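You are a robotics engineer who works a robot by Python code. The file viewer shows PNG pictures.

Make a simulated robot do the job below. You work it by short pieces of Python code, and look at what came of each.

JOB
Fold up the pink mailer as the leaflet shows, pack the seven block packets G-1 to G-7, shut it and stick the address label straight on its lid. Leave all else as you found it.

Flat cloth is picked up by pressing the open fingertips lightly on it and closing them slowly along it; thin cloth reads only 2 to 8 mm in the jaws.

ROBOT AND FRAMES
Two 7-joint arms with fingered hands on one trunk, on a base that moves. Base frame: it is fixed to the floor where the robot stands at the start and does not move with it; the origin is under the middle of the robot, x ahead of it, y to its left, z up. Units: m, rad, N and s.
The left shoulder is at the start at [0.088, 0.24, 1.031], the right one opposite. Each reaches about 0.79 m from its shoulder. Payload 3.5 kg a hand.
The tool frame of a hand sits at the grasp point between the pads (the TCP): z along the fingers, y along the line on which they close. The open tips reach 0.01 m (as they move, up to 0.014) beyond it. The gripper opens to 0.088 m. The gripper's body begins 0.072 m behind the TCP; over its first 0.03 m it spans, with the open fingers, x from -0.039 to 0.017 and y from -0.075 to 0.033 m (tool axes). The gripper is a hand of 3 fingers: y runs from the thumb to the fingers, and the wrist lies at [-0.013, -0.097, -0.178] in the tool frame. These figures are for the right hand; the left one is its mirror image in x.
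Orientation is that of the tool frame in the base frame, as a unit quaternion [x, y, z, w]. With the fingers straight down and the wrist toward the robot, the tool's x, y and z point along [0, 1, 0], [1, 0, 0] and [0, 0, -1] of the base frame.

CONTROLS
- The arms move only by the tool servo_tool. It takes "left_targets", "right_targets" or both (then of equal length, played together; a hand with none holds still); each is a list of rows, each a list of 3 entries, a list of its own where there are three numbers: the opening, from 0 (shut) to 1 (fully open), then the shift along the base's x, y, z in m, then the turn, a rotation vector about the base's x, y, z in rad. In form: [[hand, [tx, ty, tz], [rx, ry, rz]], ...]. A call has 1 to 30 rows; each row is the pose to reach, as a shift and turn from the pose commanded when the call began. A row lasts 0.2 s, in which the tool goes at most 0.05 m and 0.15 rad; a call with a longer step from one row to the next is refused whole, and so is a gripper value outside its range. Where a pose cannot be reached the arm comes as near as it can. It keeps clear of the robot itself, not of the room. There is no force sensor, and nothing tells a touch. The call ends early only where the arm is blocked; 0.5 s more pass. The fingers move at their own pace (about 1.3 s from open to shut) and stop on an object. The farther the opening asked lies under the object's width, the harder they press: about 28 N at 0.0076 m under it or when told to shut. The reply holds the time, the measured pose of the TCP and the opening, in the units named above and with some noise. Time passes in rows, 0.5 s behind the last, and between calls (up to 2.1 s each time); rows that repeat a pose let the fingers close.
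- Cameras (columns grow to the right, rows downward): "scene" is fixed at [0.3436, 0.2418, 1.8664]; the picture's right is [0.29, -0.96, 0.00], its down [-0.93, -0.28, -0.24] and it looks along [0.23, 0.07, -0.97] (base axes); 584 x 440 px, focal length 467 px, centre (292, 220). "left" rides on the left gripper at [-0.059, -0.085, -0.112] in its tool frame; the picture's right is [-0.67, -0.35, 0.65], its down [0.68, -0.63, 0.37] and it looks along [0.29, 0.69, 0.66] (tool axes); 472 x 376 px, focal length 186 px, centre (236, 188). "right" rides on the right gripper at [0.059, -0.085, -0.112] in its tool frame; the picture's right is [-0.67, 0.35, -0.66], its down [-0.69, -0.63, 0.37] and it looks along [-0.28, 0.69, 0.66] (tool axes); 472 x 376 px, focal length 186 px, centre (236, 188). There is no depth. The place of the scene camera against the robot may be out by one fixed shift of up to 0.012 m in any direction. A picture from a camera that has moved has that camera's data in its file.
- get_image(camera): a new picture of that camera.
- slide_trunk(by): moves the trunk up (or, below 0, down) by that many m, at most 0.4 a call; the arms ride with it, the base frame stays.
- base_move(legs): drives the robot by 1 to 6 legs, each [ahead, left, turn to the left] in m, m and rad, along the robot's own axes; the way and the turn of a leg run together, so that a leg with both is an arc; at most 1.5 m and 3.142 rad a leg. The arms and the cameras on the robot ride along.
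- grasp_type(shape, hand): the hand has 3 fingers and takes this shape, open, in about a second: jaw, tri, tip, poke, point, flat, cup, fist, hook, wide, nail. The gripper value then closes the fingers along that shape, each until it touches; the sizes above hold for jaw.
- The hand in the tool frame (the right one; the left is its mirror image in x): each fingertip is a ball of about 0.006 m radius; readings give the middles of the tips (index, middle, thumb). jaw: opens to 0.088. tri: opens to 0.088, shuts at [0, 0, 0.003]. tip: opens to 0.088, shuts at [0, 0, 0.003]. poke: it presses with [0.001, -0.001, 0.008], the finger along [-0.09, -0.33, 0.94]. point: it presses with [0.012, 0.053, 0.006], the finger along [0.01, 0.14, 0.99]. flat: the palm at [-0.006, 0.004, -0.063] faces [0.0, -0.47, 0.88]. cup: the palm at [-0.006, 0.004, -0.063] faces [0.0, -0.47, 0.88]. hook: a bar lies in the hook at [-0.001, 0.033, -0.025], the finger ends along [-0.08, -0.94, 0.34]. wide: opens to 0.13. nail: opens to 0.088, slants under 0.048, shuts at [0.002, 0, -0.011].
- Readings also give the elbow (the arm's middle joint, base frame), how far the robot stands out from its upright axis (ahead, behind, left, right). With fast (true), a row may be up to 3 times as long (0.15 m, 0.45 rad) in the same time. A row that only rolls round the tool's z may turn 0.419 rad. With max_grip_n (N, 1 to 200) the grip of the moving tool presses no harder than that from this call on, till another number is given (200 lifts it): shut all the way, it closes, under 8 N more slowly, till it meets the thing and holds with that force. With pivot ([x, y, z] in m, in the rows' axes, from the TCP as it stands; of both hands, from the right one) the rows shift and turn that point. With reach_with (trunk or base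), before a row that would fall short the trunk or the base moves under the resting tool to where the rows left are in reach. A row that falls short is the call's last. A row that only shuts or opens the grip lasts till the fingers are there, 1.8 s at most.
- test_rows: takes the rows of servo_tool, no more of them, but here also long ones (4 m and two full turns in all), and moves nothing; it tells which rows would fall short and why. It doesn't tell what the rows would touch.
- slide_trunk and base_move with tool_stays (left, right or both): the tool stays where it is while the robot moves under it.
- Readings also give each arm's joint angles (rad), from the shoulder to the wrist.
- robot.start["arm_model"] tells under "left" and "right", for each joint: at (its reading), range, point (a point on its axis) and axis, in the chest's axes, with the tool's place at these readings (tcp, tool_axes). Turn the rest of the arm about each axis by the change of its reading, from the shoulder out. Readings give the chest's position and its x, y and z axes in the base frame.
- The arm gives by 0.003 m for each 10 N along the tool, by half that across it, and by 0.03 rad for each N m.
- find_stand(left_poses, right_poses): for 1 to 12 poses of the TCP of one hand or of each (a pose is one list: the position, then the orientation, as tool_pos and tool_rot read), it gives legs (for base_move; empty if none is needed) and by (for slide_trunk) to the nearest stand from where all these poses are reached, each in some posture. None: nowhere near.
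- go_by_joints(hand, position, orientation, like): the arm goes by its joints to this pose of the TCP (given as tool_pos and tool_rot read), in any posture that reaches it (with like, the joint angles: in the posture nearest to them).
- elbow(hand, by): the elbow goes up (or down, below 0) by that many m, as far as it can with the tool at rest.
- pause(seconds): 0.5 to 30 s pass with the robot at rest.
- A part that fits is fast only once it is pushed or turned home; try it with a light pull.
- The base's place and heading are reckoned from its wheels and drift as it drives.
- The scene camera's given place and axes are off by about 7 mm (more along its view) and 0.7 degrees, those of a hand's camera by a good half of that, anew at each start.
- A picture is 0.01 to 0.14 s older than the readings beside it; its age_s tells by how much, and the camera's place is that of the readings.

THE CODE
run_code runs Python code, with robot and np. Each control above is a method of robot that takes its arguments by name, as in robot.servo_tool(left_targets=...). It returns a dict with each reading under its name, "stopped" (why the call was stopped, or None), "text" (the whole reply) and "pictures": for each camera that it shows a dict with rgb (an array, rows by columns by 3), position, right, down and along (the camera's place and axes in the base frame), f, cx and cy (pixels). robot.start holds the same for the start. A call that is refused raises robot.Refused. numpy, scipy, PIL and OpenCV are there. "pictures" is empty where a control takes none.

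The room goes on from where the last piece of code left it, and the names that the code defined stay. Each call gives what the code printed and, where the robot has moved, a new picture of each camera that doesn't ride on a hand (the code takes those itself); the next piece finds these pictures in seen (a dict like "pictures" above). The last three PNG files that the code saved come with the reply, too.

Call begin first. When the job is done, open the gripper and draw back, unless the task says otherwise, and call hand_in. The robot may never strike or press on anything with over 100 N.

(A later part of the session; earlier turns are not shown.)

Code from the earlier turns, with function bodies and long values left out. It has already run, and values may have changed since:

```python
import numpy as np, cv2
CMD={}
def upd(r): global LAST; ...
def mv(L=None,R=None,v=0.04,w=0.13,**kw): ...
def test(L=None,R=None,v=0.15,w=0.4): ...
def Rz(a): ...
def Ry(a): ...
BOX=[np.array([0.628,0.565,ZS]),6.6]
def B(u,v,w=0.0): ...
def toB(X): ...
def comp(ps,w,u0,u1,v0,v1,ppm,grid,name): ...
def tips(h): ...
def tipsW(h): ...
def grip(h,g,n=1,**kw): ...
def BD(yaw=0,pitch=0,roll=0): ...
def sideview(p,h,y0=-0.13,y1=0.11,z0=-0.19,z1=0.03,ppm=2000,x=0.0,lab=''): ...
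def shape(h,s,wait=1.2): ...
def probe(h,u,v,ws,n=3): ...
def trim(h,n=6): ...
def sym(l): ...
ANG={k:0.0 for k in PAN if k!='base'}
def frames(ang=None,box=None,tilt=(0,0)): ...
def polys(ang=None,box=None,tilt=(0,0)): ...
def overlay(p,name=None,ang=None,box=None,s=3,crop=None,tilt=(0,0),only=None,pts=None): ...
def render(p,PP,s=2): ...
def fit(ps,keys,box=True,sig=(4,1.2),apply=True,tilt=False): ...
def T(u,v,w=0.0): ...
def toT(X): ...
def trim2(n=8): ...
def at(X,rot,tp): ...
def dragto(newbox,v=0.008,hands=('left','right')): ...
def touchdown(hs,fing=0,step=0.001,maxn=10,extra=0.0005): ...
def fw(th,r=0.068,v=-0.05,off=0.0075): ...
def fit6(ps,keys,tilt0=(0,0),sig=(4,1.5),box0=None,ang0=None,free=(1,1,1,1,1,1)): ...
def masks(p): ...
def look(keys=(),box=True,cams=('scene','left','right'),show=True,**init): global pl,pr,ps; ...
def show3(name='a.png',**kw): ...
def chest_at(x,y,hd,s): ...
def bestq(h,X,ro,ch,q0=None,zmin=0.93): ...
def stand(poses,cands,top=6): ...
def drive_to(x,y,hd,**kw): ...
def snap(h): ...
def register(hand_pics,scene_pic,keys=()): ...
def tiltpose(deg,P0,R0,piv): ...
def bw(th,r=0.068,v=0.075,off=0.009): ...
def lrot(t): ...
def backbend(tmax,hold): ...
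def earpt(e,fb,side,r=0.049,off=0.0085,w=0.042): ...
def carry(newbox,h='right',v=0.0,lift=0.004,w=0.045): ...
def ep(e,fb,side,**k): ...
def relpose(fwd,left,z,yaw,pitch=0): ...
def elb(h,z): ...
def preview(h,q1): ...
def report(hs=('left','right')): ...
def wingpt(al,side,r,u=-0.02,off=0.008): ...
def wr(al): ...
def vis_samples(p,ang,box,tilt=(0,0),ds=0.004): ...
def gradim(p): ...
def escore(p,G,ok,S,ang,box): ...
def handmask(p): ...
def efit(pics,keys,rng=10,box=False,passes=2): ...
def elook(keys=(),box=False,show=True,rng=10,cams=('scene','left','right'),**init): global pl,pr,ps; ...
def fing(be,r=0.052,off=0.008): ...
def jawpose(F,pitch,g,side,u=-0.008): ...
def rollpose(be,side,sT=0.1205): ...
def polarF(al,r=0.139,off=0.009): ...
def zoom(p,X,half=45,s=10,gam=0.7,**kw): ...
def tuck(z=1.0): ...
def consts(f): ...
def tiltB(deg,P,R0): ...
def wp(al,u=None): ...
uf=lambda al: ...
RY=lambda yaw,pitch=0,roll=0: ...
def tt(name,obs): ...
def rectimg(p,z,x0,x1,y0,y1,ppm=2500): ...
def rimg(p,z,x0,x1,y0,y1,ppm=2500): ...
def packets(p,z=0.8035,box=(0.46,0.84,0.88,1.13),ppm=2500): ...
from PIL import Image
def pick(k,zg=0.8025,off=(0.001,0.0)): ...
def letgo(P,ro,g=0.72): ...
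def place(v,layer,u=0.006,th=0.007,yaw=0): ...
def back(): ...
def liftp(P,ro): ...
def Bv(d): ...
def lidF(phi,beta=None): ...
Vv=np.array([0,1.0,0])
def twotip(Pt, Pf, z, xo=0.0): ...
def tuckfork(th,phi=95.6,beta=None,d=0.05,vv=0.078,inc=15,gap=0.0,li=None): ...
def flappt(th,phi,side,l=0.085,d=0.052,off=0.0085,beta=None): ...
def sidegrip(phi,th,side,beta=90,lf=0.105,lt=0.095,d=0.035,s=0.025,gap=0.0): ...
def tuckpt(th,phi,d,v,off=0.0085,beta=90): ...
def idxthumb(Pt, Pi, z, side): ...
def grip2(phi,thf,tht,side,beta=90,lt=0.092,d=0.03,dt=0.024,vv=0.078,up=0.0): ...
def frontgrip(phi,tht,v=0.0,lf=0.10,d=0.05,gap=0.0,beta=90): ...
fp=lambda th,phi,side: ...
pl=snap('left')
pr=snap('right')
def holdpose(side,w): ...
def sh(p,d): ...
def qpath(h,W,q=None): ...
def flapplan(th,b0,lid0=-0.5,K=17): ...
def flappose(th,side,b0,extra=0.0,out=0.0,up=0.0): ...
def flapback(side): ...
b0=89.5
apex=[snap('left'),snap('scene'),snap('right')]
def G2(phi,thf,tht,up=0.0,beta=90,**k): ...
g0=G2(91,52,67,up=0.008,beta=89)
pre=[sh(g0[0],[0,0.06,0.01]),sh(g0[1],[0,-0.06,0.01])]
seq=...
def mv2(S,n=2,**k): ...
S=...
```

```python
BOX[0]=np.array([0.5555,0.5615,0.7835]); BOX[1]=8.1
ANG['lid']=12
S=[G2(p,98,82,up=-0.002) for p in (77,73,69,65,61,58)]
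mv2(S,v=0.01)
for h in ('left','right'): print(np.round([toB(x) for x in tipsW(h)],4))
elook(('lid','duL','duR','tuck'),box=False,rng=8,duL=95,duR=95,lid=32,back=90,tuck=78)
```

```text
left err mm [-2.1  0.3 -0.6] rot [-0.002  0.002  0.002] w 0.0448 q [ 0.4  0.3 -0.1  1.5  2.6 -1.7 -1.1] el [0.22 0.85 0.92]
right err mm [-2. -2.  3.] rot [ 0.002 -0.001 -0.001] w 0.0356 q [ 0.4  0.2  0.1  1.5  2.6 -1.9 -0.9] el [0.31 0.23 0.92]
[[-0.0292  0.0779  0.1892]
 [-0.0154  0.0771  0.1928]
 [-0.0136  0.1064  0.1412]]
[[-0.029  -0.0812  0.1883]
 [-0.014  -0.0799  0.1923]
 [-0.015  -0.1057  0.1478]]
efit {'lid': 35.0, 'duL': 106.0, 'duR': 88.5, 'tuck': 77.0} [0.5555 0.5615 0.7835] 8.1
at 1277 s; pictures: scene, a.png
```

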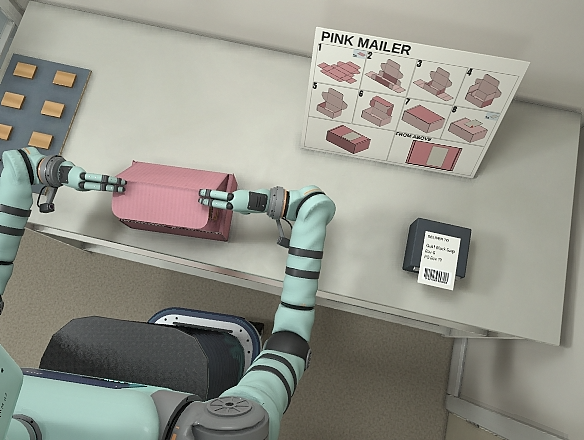

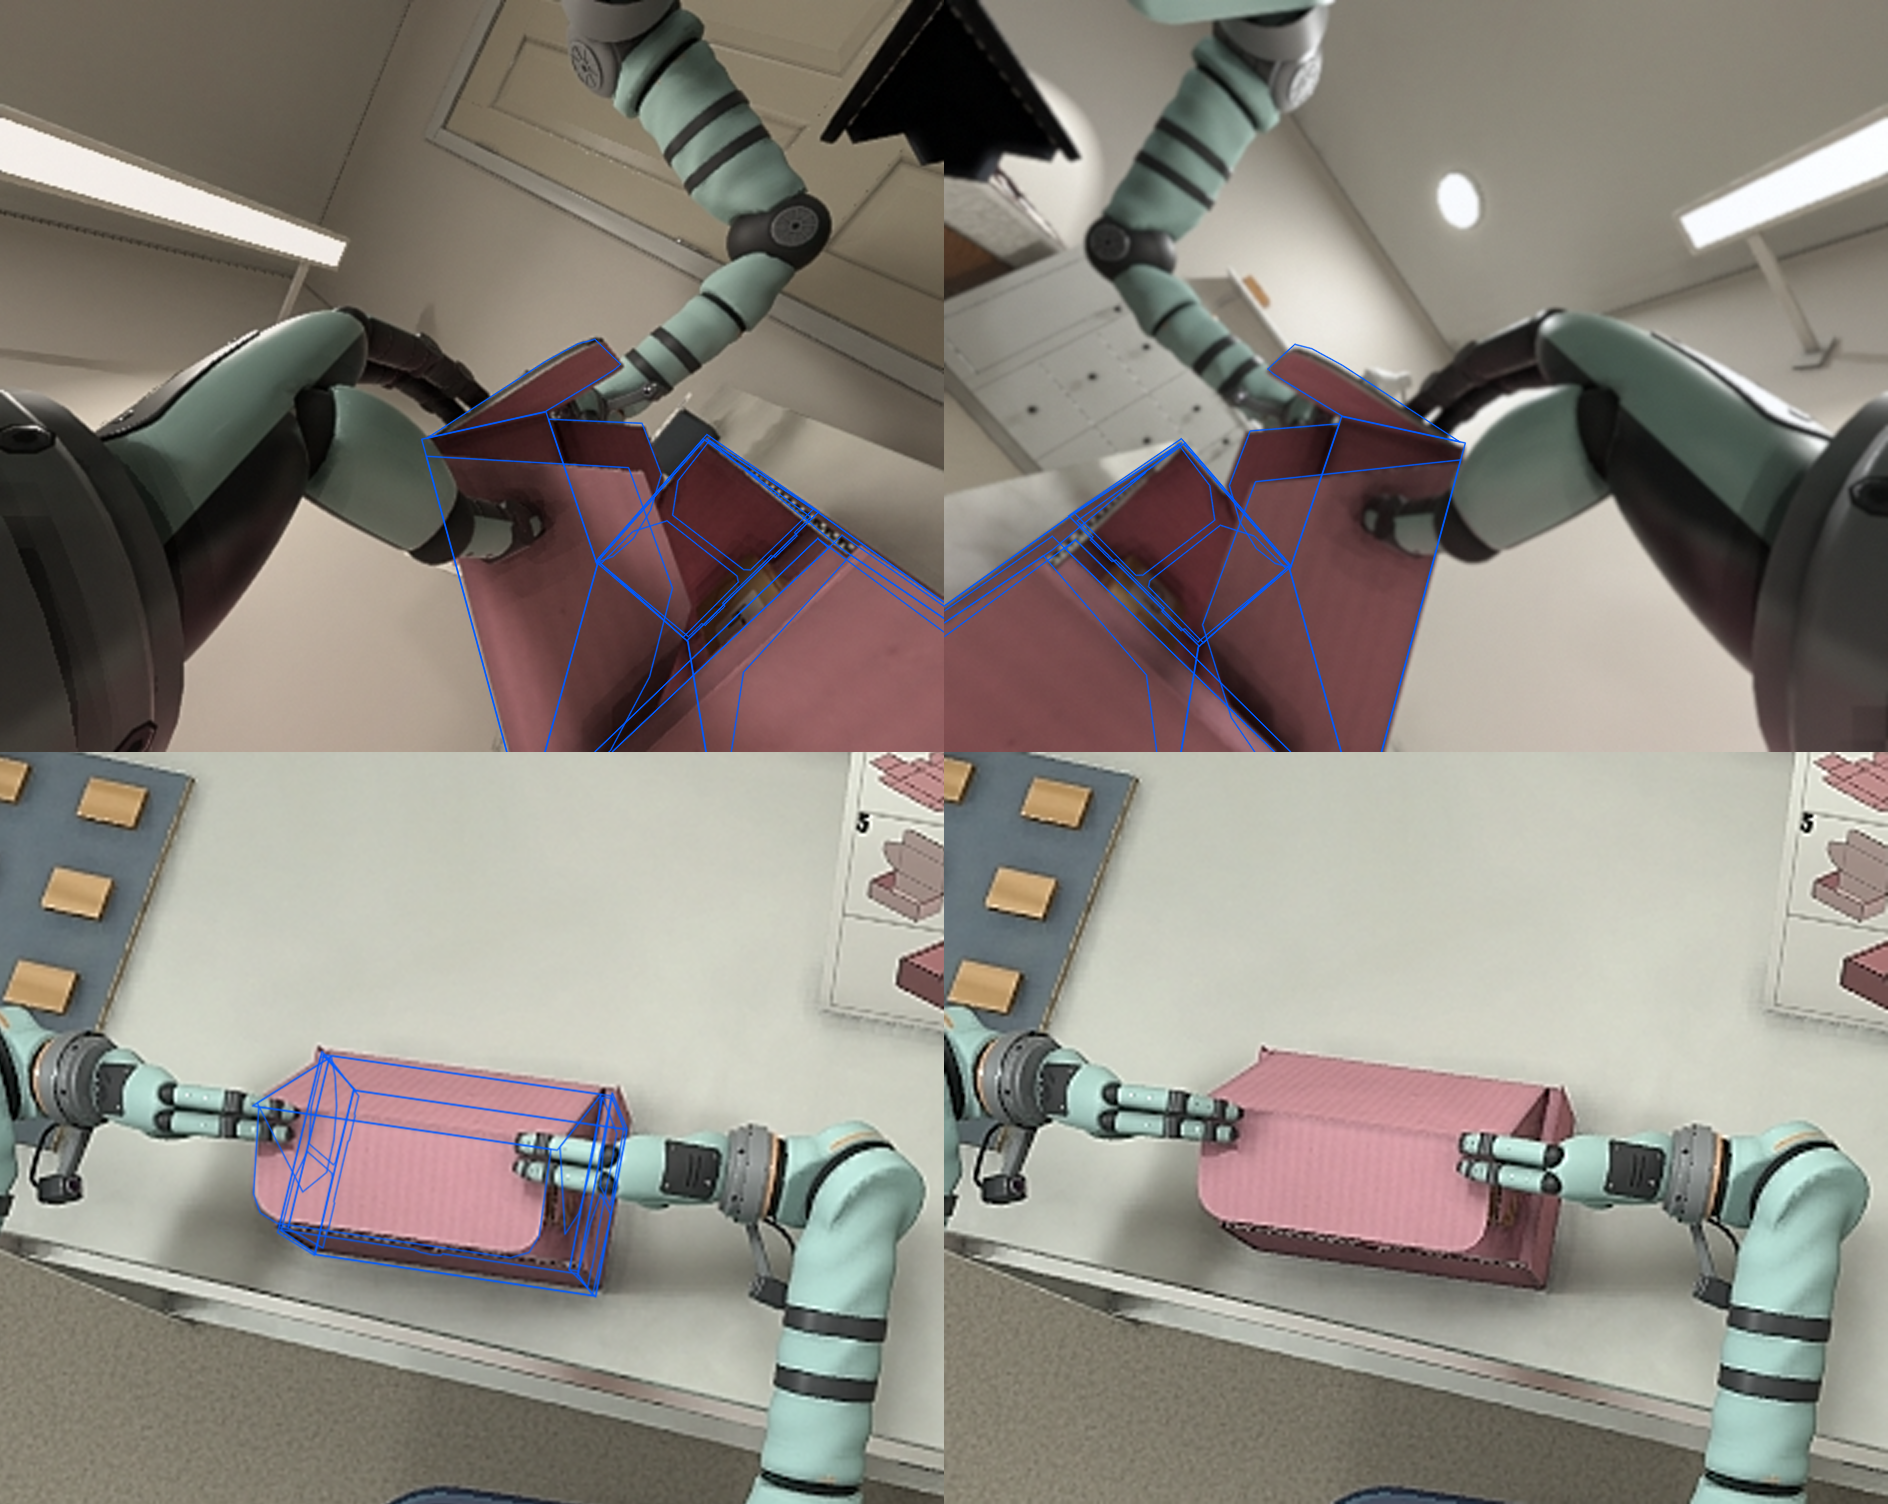

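```python
def gam(p,crop,s=4,g=0.6):
    im=Image.fromarray((255*(p['rgb']/255.)**g).astype('u1')).crop(crop); return im.resize((im.width*s,im.height*s),Image.BICUBIC)
a=gam(pl,(220,210,440,376)); b=gam(pr,(30,210,250,376))
Image.fromarray(np.hstack([np.array(a),np.array(b)])).save('a.png')
print(LAST['left_grip_width'],LAST['right_grip_width'],CMD['left'][2],CMD['right'][2]); print(tips('left'),tips('right'))
```

```text
0.0448 0.0356 0.5343174627553524 0.5343174627553524
[[-0.0053  0.0288  0.004 ]
 [ 0.0089  0.0299  0.0044]
 [ 0.0005 -0.0288  0.0014]] [[ 0.0057  0.0238  0.004 ]
 [-0.0098  0.0252  0.0048]
 [ 0.0001 -0.0252  0.0016]]
at 1277 s; pictures: a.png
```

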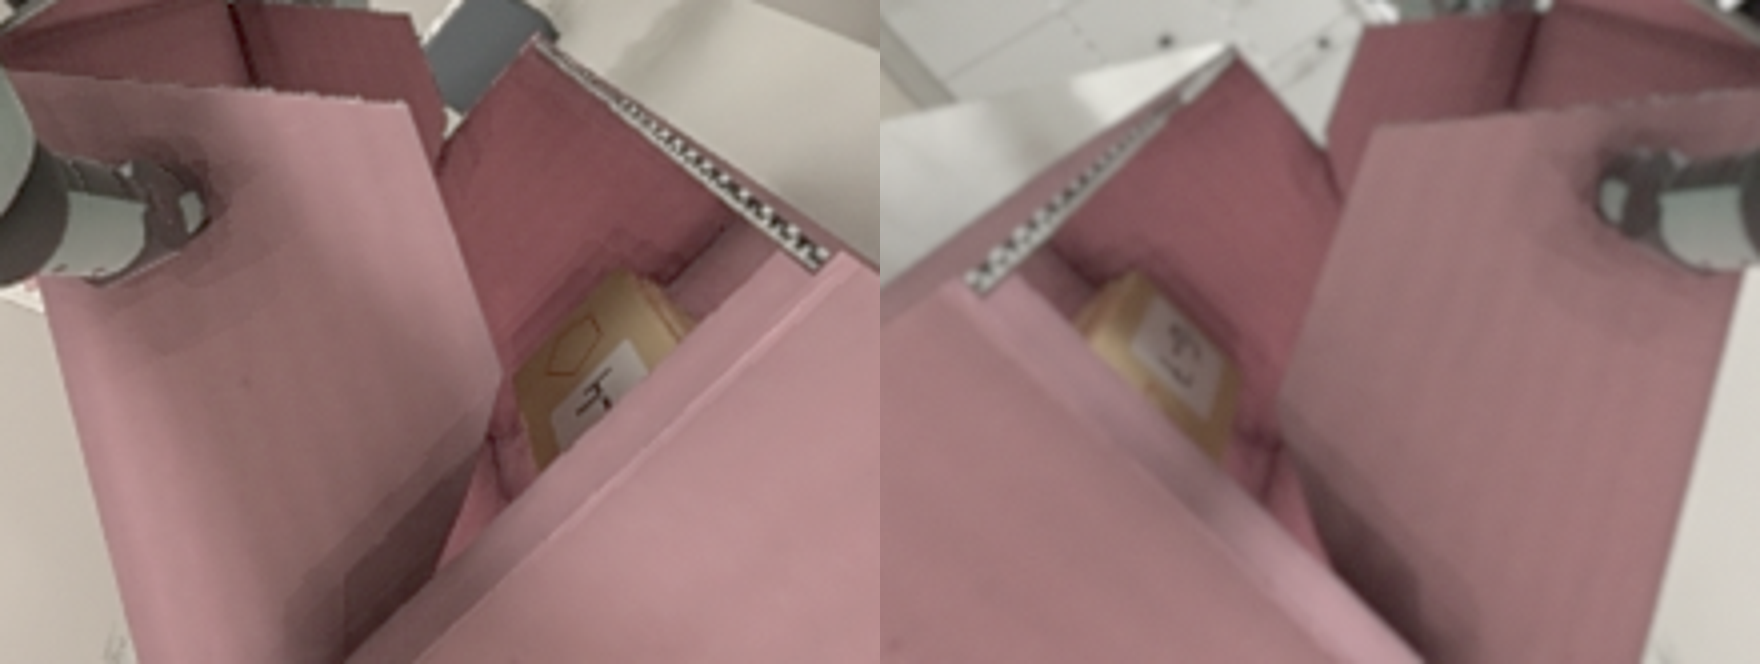

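```python
S=[G2(p,96,81,up=-0.001) for p in (54,50,47,45)]
mv2(S,v=0.01,max_grip_n=200)
def lidtop(phi,l,v,off=0.0085,beta=90):
    H,L,N=lidF(phi,beta); return H+l*L+off*N+v*Vv
phi=45
Pt=flappt(96,phi,1,0.092,0.036,0.0085,90)
H,L,N=lidF(phi,90)
path=[tuckpt(81,phi,0.02,0.078,0.016),H+0.134*L+0.016*(L+N)/np.sqrt(2)+0.078*Vv,lidtop(phi,0.128,0.078,0.015),lidtop(phi,0.114,0.076,0.012),lidtop(phi,0.112,0.076,0.0085)]
Lw=[idxthumb(Pt,p,-Vv,1)+(2,) for p in path]
print([round(w[2],2) for w in Lw]); test(L=[w[:3] for w in Lw])
mv(L=Lw,v=0.01)
for h in ('left','right'): print(np.round([toB(x) for x in tipsW(h)],4))
elook(('lid','tuck'),box=True,rng=8,duL=93,duR=93,lid=45,back=90,tuck=78)
```

```text
left err mm [-1.9 -0.3  0.2] rot [0.001 0.002 0.002] w 0.0496 q [ 0.3  0.3 -0.   1.5  2.6 -1.8 -1.3] el [0.2  0.83 0.91]
right err mm [-0.7 -1.6  0.3] rot [-0.002 -0.002 -0.005] w 0.0491 q [ 0.3  0.2  0.1  1.5  2.6 -2.  -1.2] el [0.29 0.23 0.91]
[0.65, 0.73, 0.64, 0.55, 0.51]
6 rows: every row is in reach
left fingertips at the last pose, as now bent (base frame): [[0.54, 0.632, 0.95], [0.553, 0.634, 0.944], [0.516, 0.664, 0.902]]
left err mm [-0.9 -1.  -0.8] rot [ 0.002 -0.002 -0.001] w 0.0484 q [ 0.4  0.4 -0.2  1.4  2.6 -1.5 -0.6] el [0.23 0.88 0.94]
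[[-0.0061  0.0749  0.1653]
 [ 0.0061  0.0757  0.1582]
 [-0.0247  0.1078  0.1165]]
[[-0.0497 -0.0788  0.1665]
 [-0.0375 -0.0798  0.1732]
 [-0.025  -0.1066  0.1244]]
efit {'lid': 46.0, 'tuck': 71.5} [0.5591 0.5575 0.7835] 8.1
at 1282 s; pictures: scene, a.png
```

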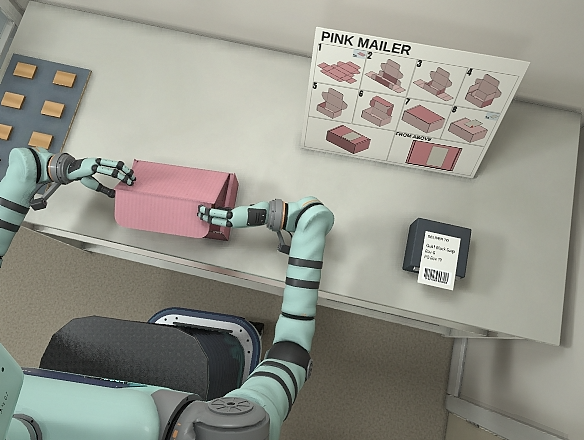

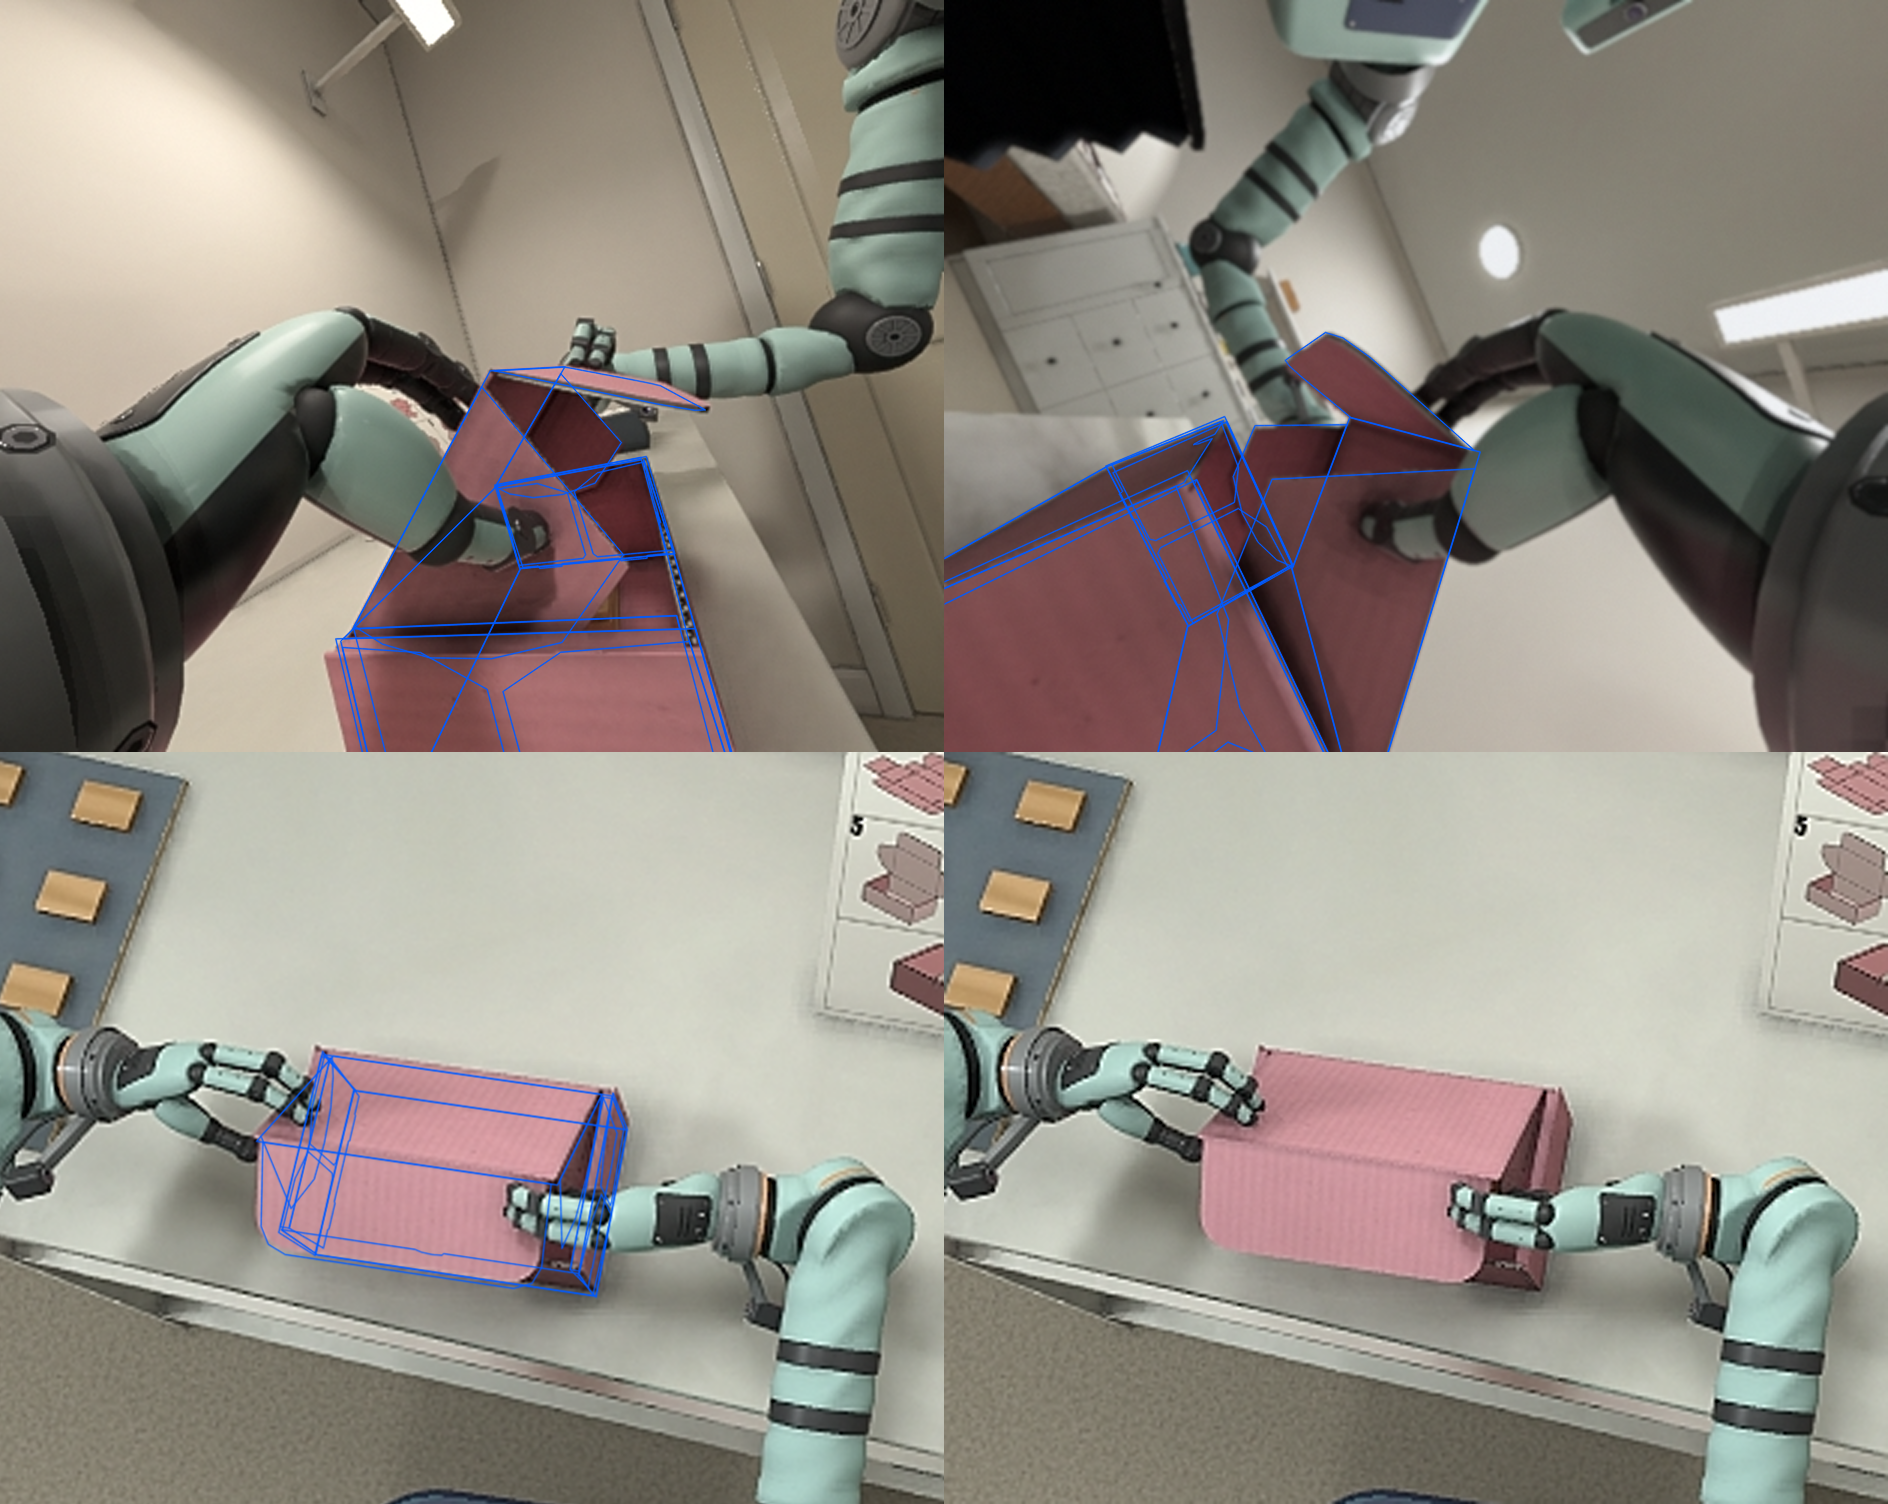

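```python
BOX[0]=np.array([0.559,0.560,0.7835]); BOX[1]=8.1
phi=44.5
Pi=lidtop(phi,0.112,0.076,0.0085)
Pt=flappt(90,phi,1,0.092,0.036,0.0085+0.012,90)
Lrel=idxthumb(Pt,Pi,-Vv,1)
Rrel=idxthumb(flappt(90,phi,-1,0.092,0.036,0.0085+0.012,90),tuckpt(75,phi,0.024,-0.078),Vv,-1)
mv(L=[Lrel+(4,)],R=[Rrel+(4,)],quiet=True)
F0=frontgrip(44,58,v=-0.005,gap=0.007)
Rw=[sh(Rrel,[0,-0.005,0.015]),sh(Rrel,[-0.01,-0.06,0.04]),(B(-0.06,-0.13,0.23),BD(50,-15),0.85),sh(F0,[-0.02,-0.02,0.05]),F0]
test(R=Rw)
mv(R=Rw[:4],v=0.025); trim('right')
elook(('lid','tuck'),box=True,rng=8,duL=90,duR=90)
```

```text
9 rows: every row is in reach
right fingertips at the last pose, as now bent (base frame): [[0.56, 0.559, 0.947], [0.56, 0.545, 0.947], [0.487, 0.544, 0.954]]
right err mm [-0.3 -0.4  1.9] rot [-0.003 -0.002 -0.001] w 0.073 q [ 1.2  0.6 -1.   2.2  1.8 -2.5  2.5] el [0.48 0.24 1.11]
right trim mm [-0.3 -0.2  1.7] [-0.0026 -0.0025  0.0019]
efit {'lid': 45.0, 'tuck': 63.0} [0.5584 0.5645 0.7835] 8.4
at 1292 s; pictures: scene, a.png
```

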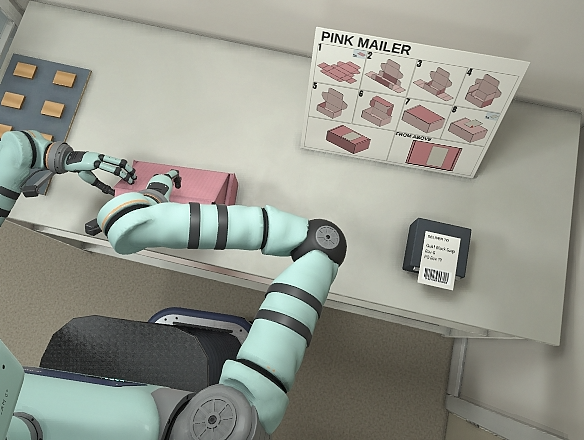

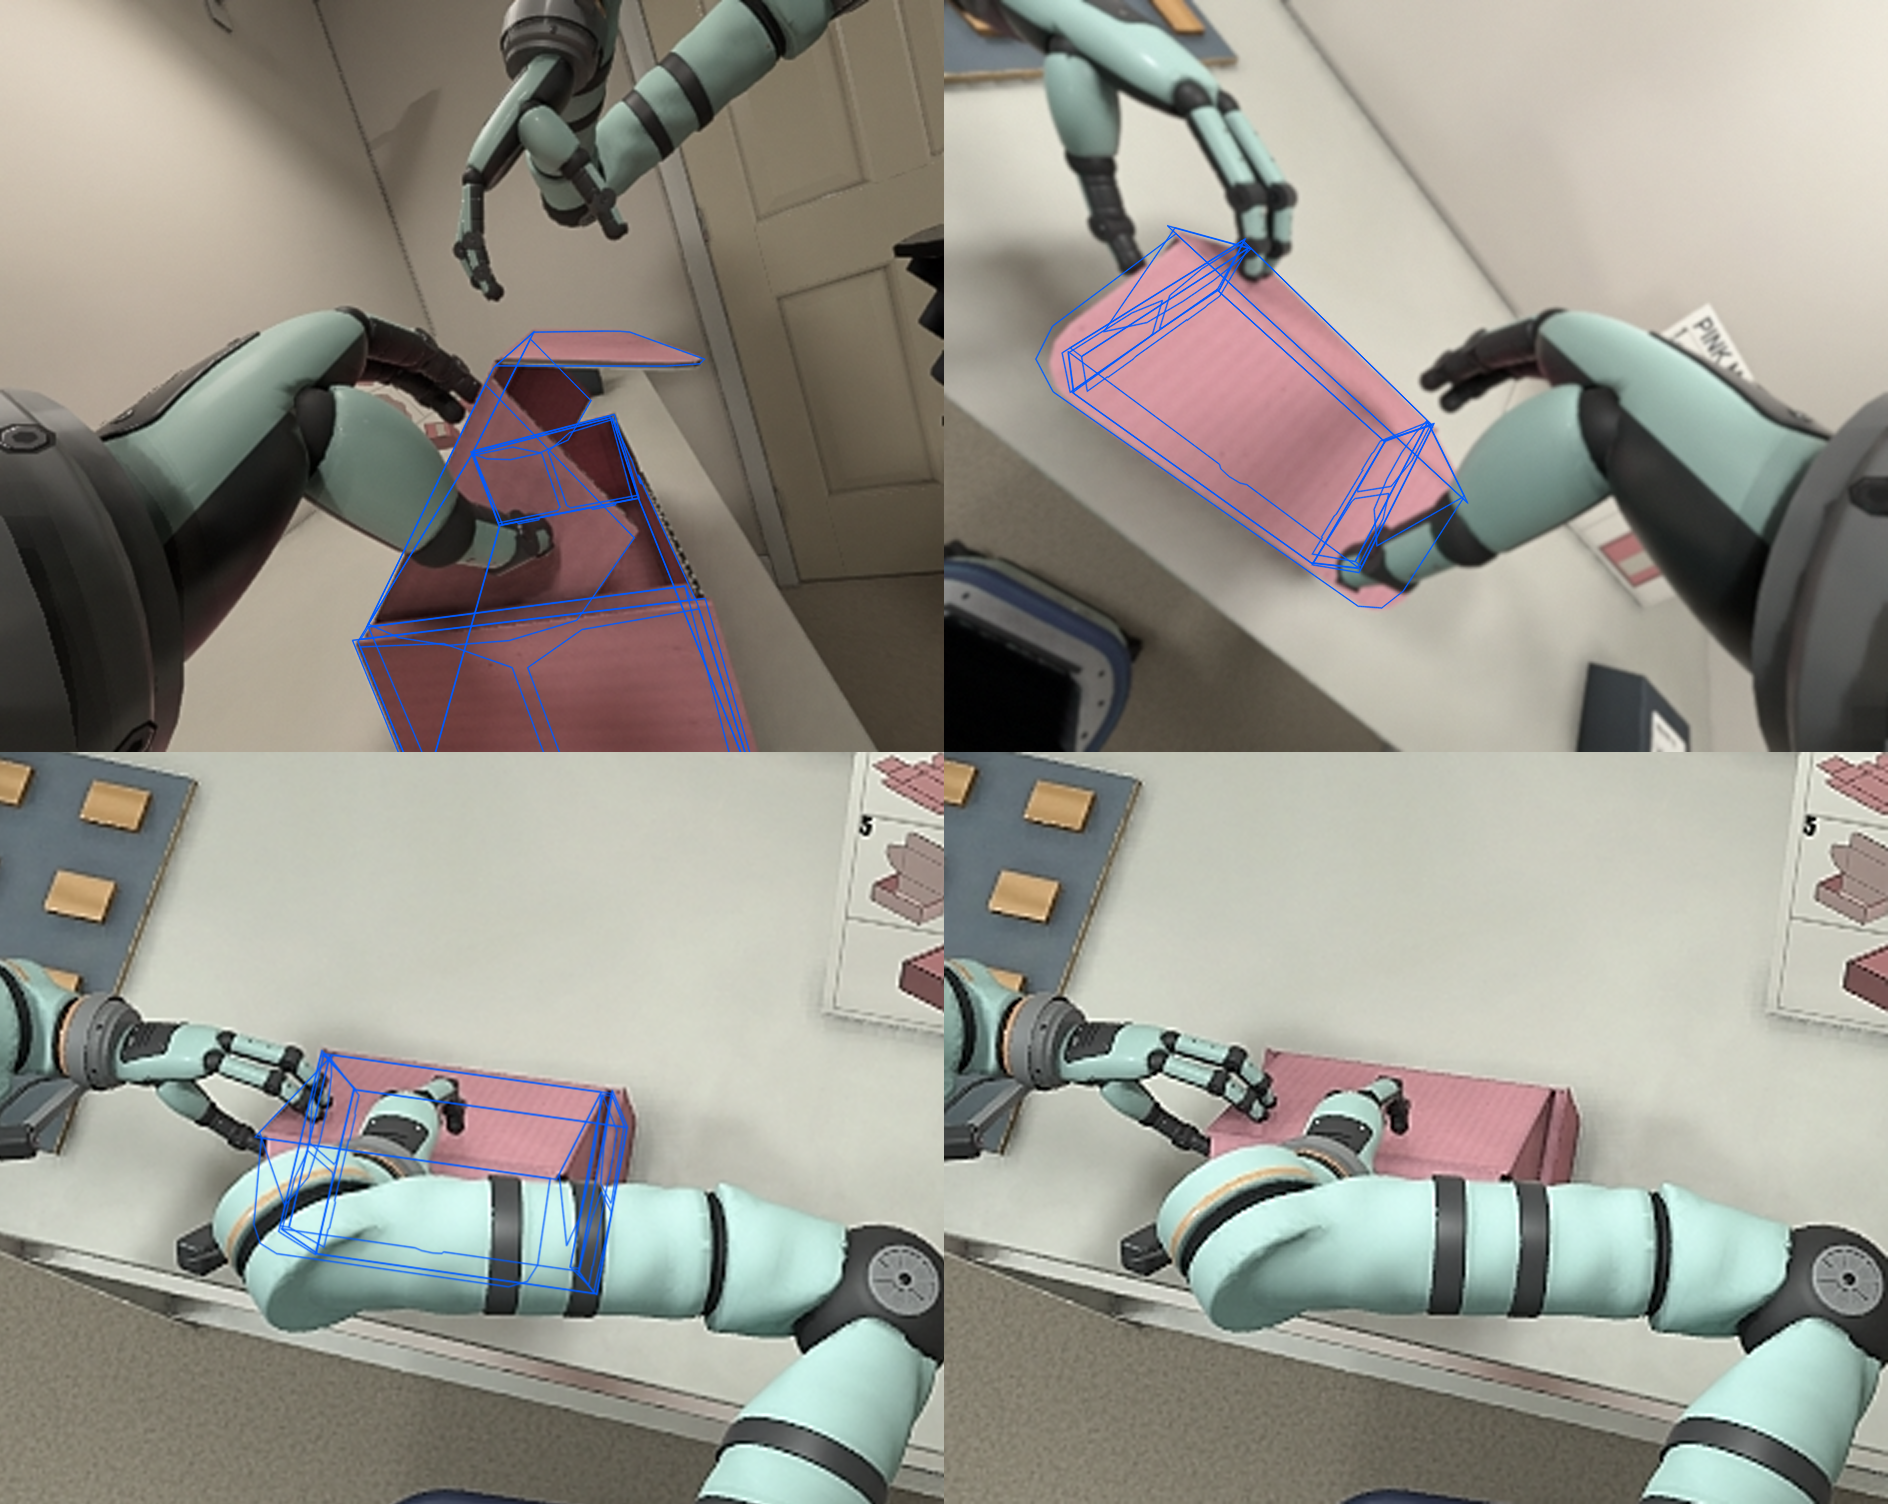

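```python
BOX[0]=np.array([0.5586,0.5612,0.7835]); BOX[1]=8.2
F0=frontgrip(45,56,v=-0.005,gap=0.007); F1=frontgrip(44.5,60,v=-0.005,gap=0.0)
test(R=[F0,F1]+[frontgrip(42,t,v=-0.005) for t in (80,100,114)]+[frontgrip(p,114,v=-0.005) for p in (35,28)])
mv(R=[F0],v=0.015,quiet=True); trim('right'); mv(R=[F1+(3,)],v=0.005)
RB=Rz(BOX[1])*Ry(10)*Rz(-BOX[1])*BD(-86.4)
Lw=[sh(Lrel,[0.008,0.004,0.008]),sh(Lrel,[0.03,0.05,0.035]),(B(0.085,0.11,0.15),BD(-87,-20),0.7),(B(0.10,0.005,0.115),RB,0.7),(B(0.094,0.0,0.068),RB,0.7)]
test(L=Lw)
mv(L=Lw,v=0.025); trim('left')
print(np.round([toB(x) for x in tipsW('left')],4))
elook(('lid','tuck'),box=True,rng=8)
```

```text
7 rows: every row is in reach
right fingertips at the last pose, as now bent (base frame): [[0.551, 0.559, 0.927], [0.553, 0.545, 0.926], [0.488, 0.545, 0.87]]
right trim mm [-0.5 -2.1 -0.3] [-0.0016  0.0011 -0.0012]
right err mm [-1.2  1.1  0.2] rot [0.001 0.003 0.002] w 0.0697 q [ 1.1  0.5 -1.   2.   1.5 -2.3  2.3] el [0.47 0.25 1.07]
6 rows: every row is in reach
left fingertips at the last pose, as now bent (base frame): [[0.652, 0.541, 0.847], [0.666, 0.543, 0.845], [0.643, 0.606, 0.848]]
left err mm [-1.9 -2.  -2.4] rot [ 0.005 -0.002 -0.001] w 0.0624 q [ 1.2  0.2 -0.7  0.7  1.9 -1.5 -0.6] el [0.4  0.77 1.07]
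left trim mm [-1.3 -1.8 -2. ] [ 0.0051 -0.0017 -0.0012]
[[ 0.0891 -0.0381  0.0622]
 [ 0.1037 -0.0381  0.0606]
 [ 0.0895  0.0362  0.0641]]
efit {'lid': 43.5, 'tuck': 63.0} [0.557  0.562  0.7835] 8.8
at 1305 s; pictures: scene, a.png
```

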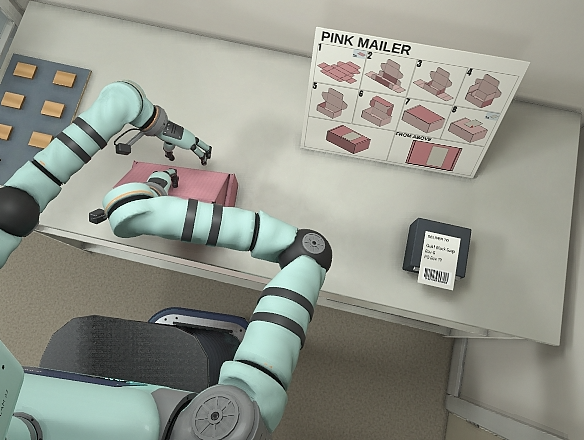

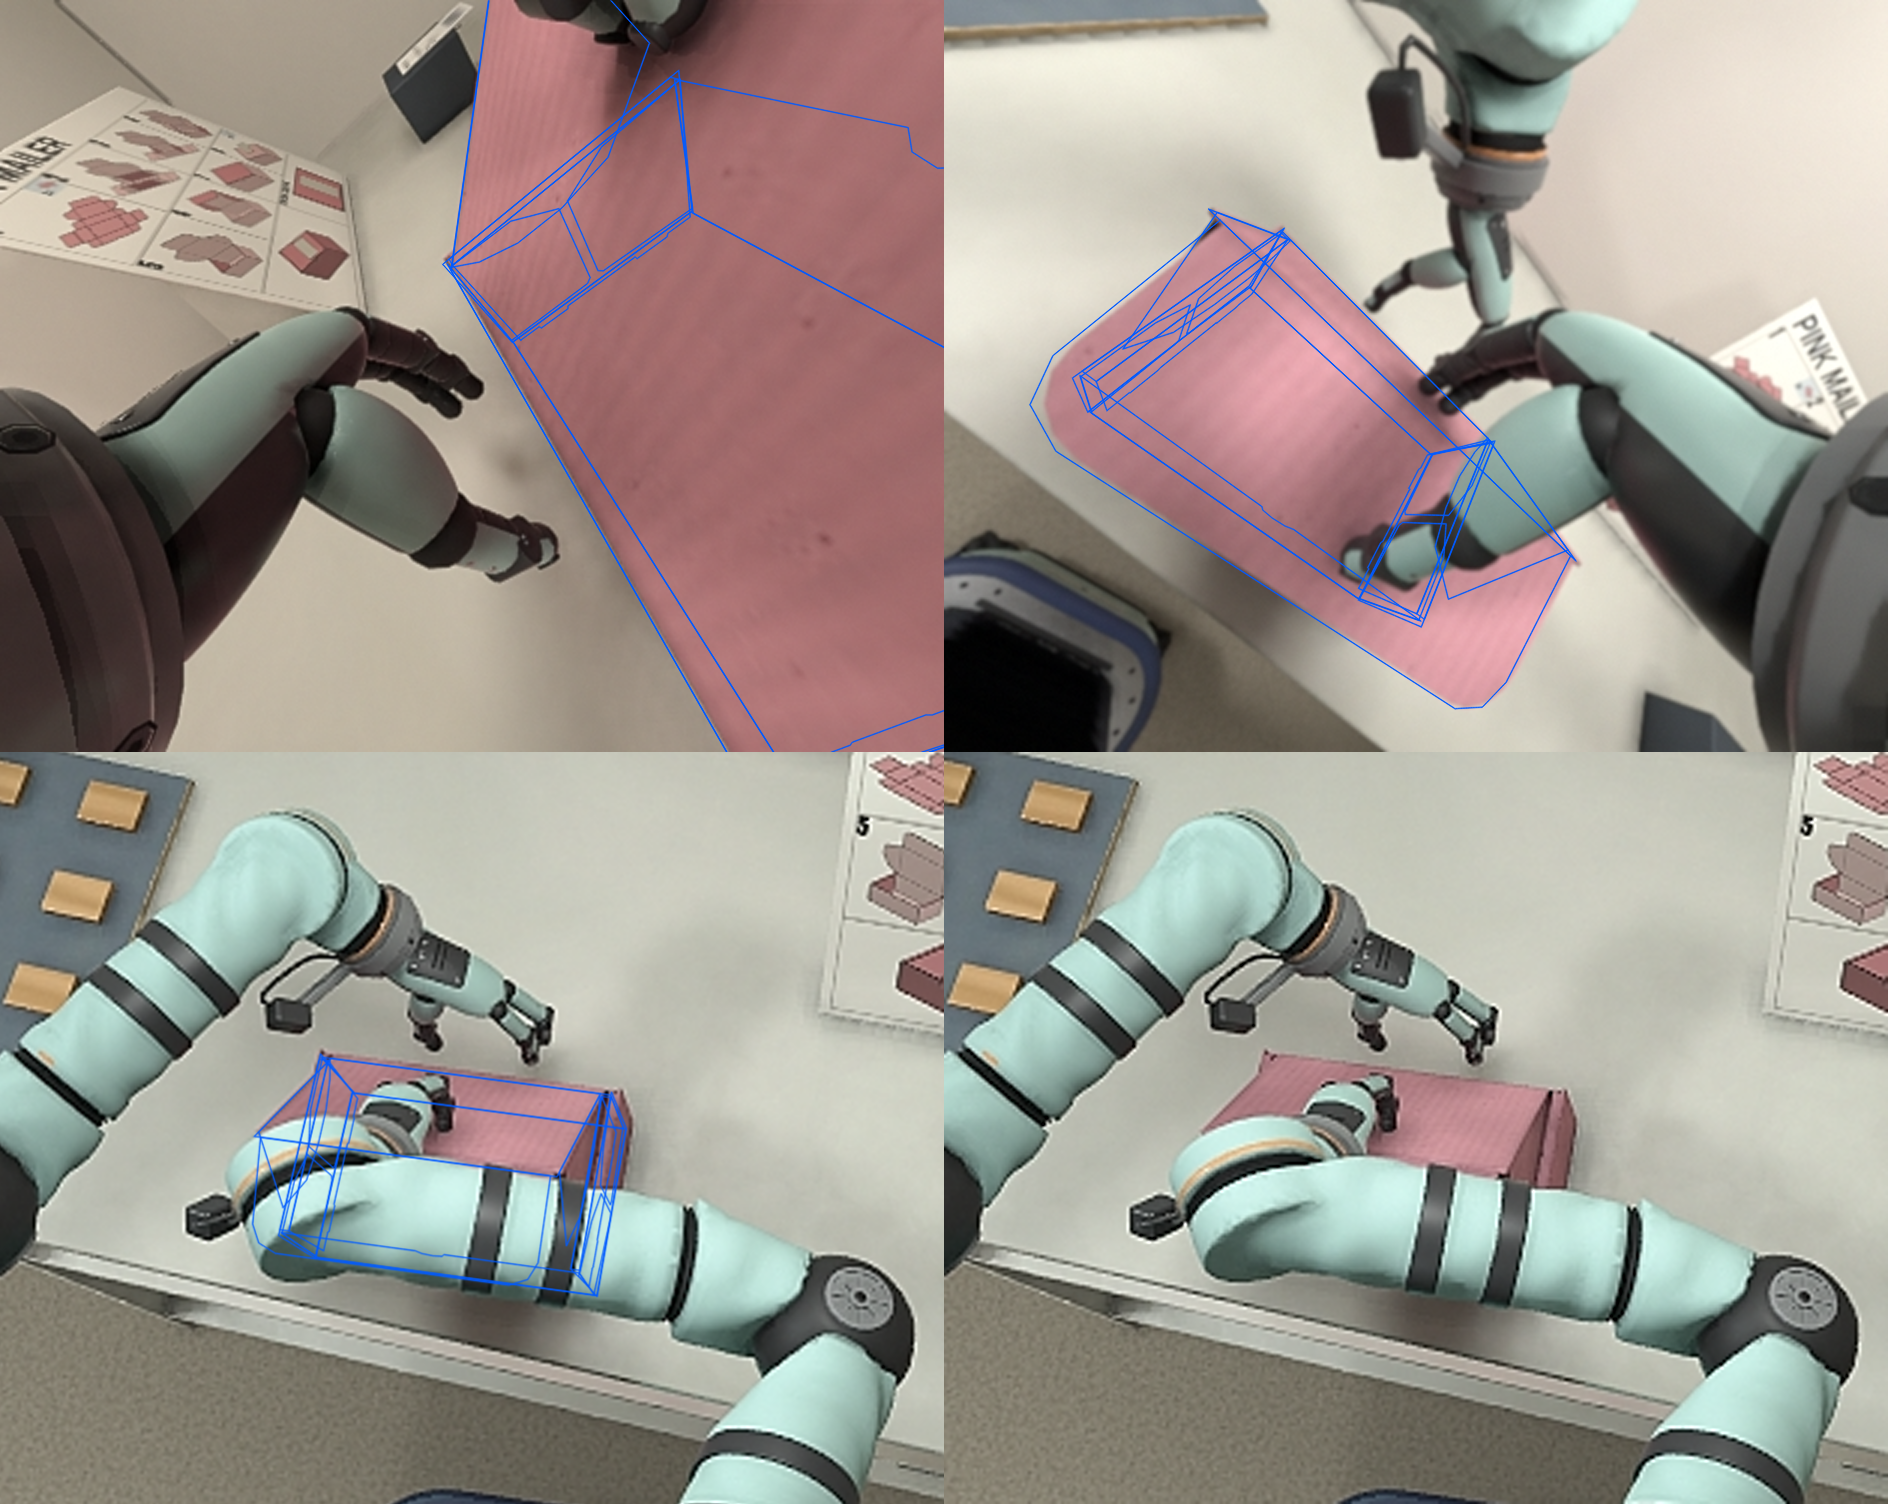

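```python
BOX[0]=np.array([0.558,0.5615,0.7835]); BOX[1]=8.4
RB=Rz(BOX[1])*Ry(10)*Rz(-BOX[1])*BD(-86.4)
mv(L=[(B(0.0805,0.0,0.068),RB,0.7)],v=0.004)
print(np.round([toB(x) for x in tipsW('left')],4))
FG=lambda p,t,**k: frontgrip(p,t,v=-0.005,d=0.047,**k)
mv(R=[FG(p,t)+(2,) for p,t in ((44,66),(43.5,76),(43,86),(42.5,96),(42,105),(41,113),(38,113),(36,113))],v=0.012)
print(np.round([toB(x) for x in tipsW('right')],4), LAST['right_grip_width'], 0.088*CMD['right'][2])
elook(('lid','tuck'),box=False,rng=8,lid=54,tuck=112)
```

```text
left err mm [0.4 0.1 0.9] rot [-0.007  0.003 -0.002] w 0.0624 q [ 1.1  0.2 -0.7  0.8  1.9 -1.6 -0.5] el [0.39 0.78 1.06]
[[ 0.0775 -0.0365  0.0656]
 [ 0.0921 -0.0365  0.0639]
 [ 0.0779  0.0379  0.0665]]
right err mm [-0.4  0.1  1.2] rot [0.    0.002 0.006] w 0.0467 q [ 1.   0.5 -1.4  2.1  0.6 -2.3  2.5] el [0.44 0.24 1.02]
[[-0.0088  0.0002  0.1465]
 [-0.0087 -0.0141  0.1481]
 [-0.0608 -0.0042  0.1167]] 0.0467 0.04687252412099384
efit {'lid': 53.5, 'tuck': 104.5} [0.558  0.5615 0.7835] 8.4
at 1311 s; pictures: scene, a.png
```

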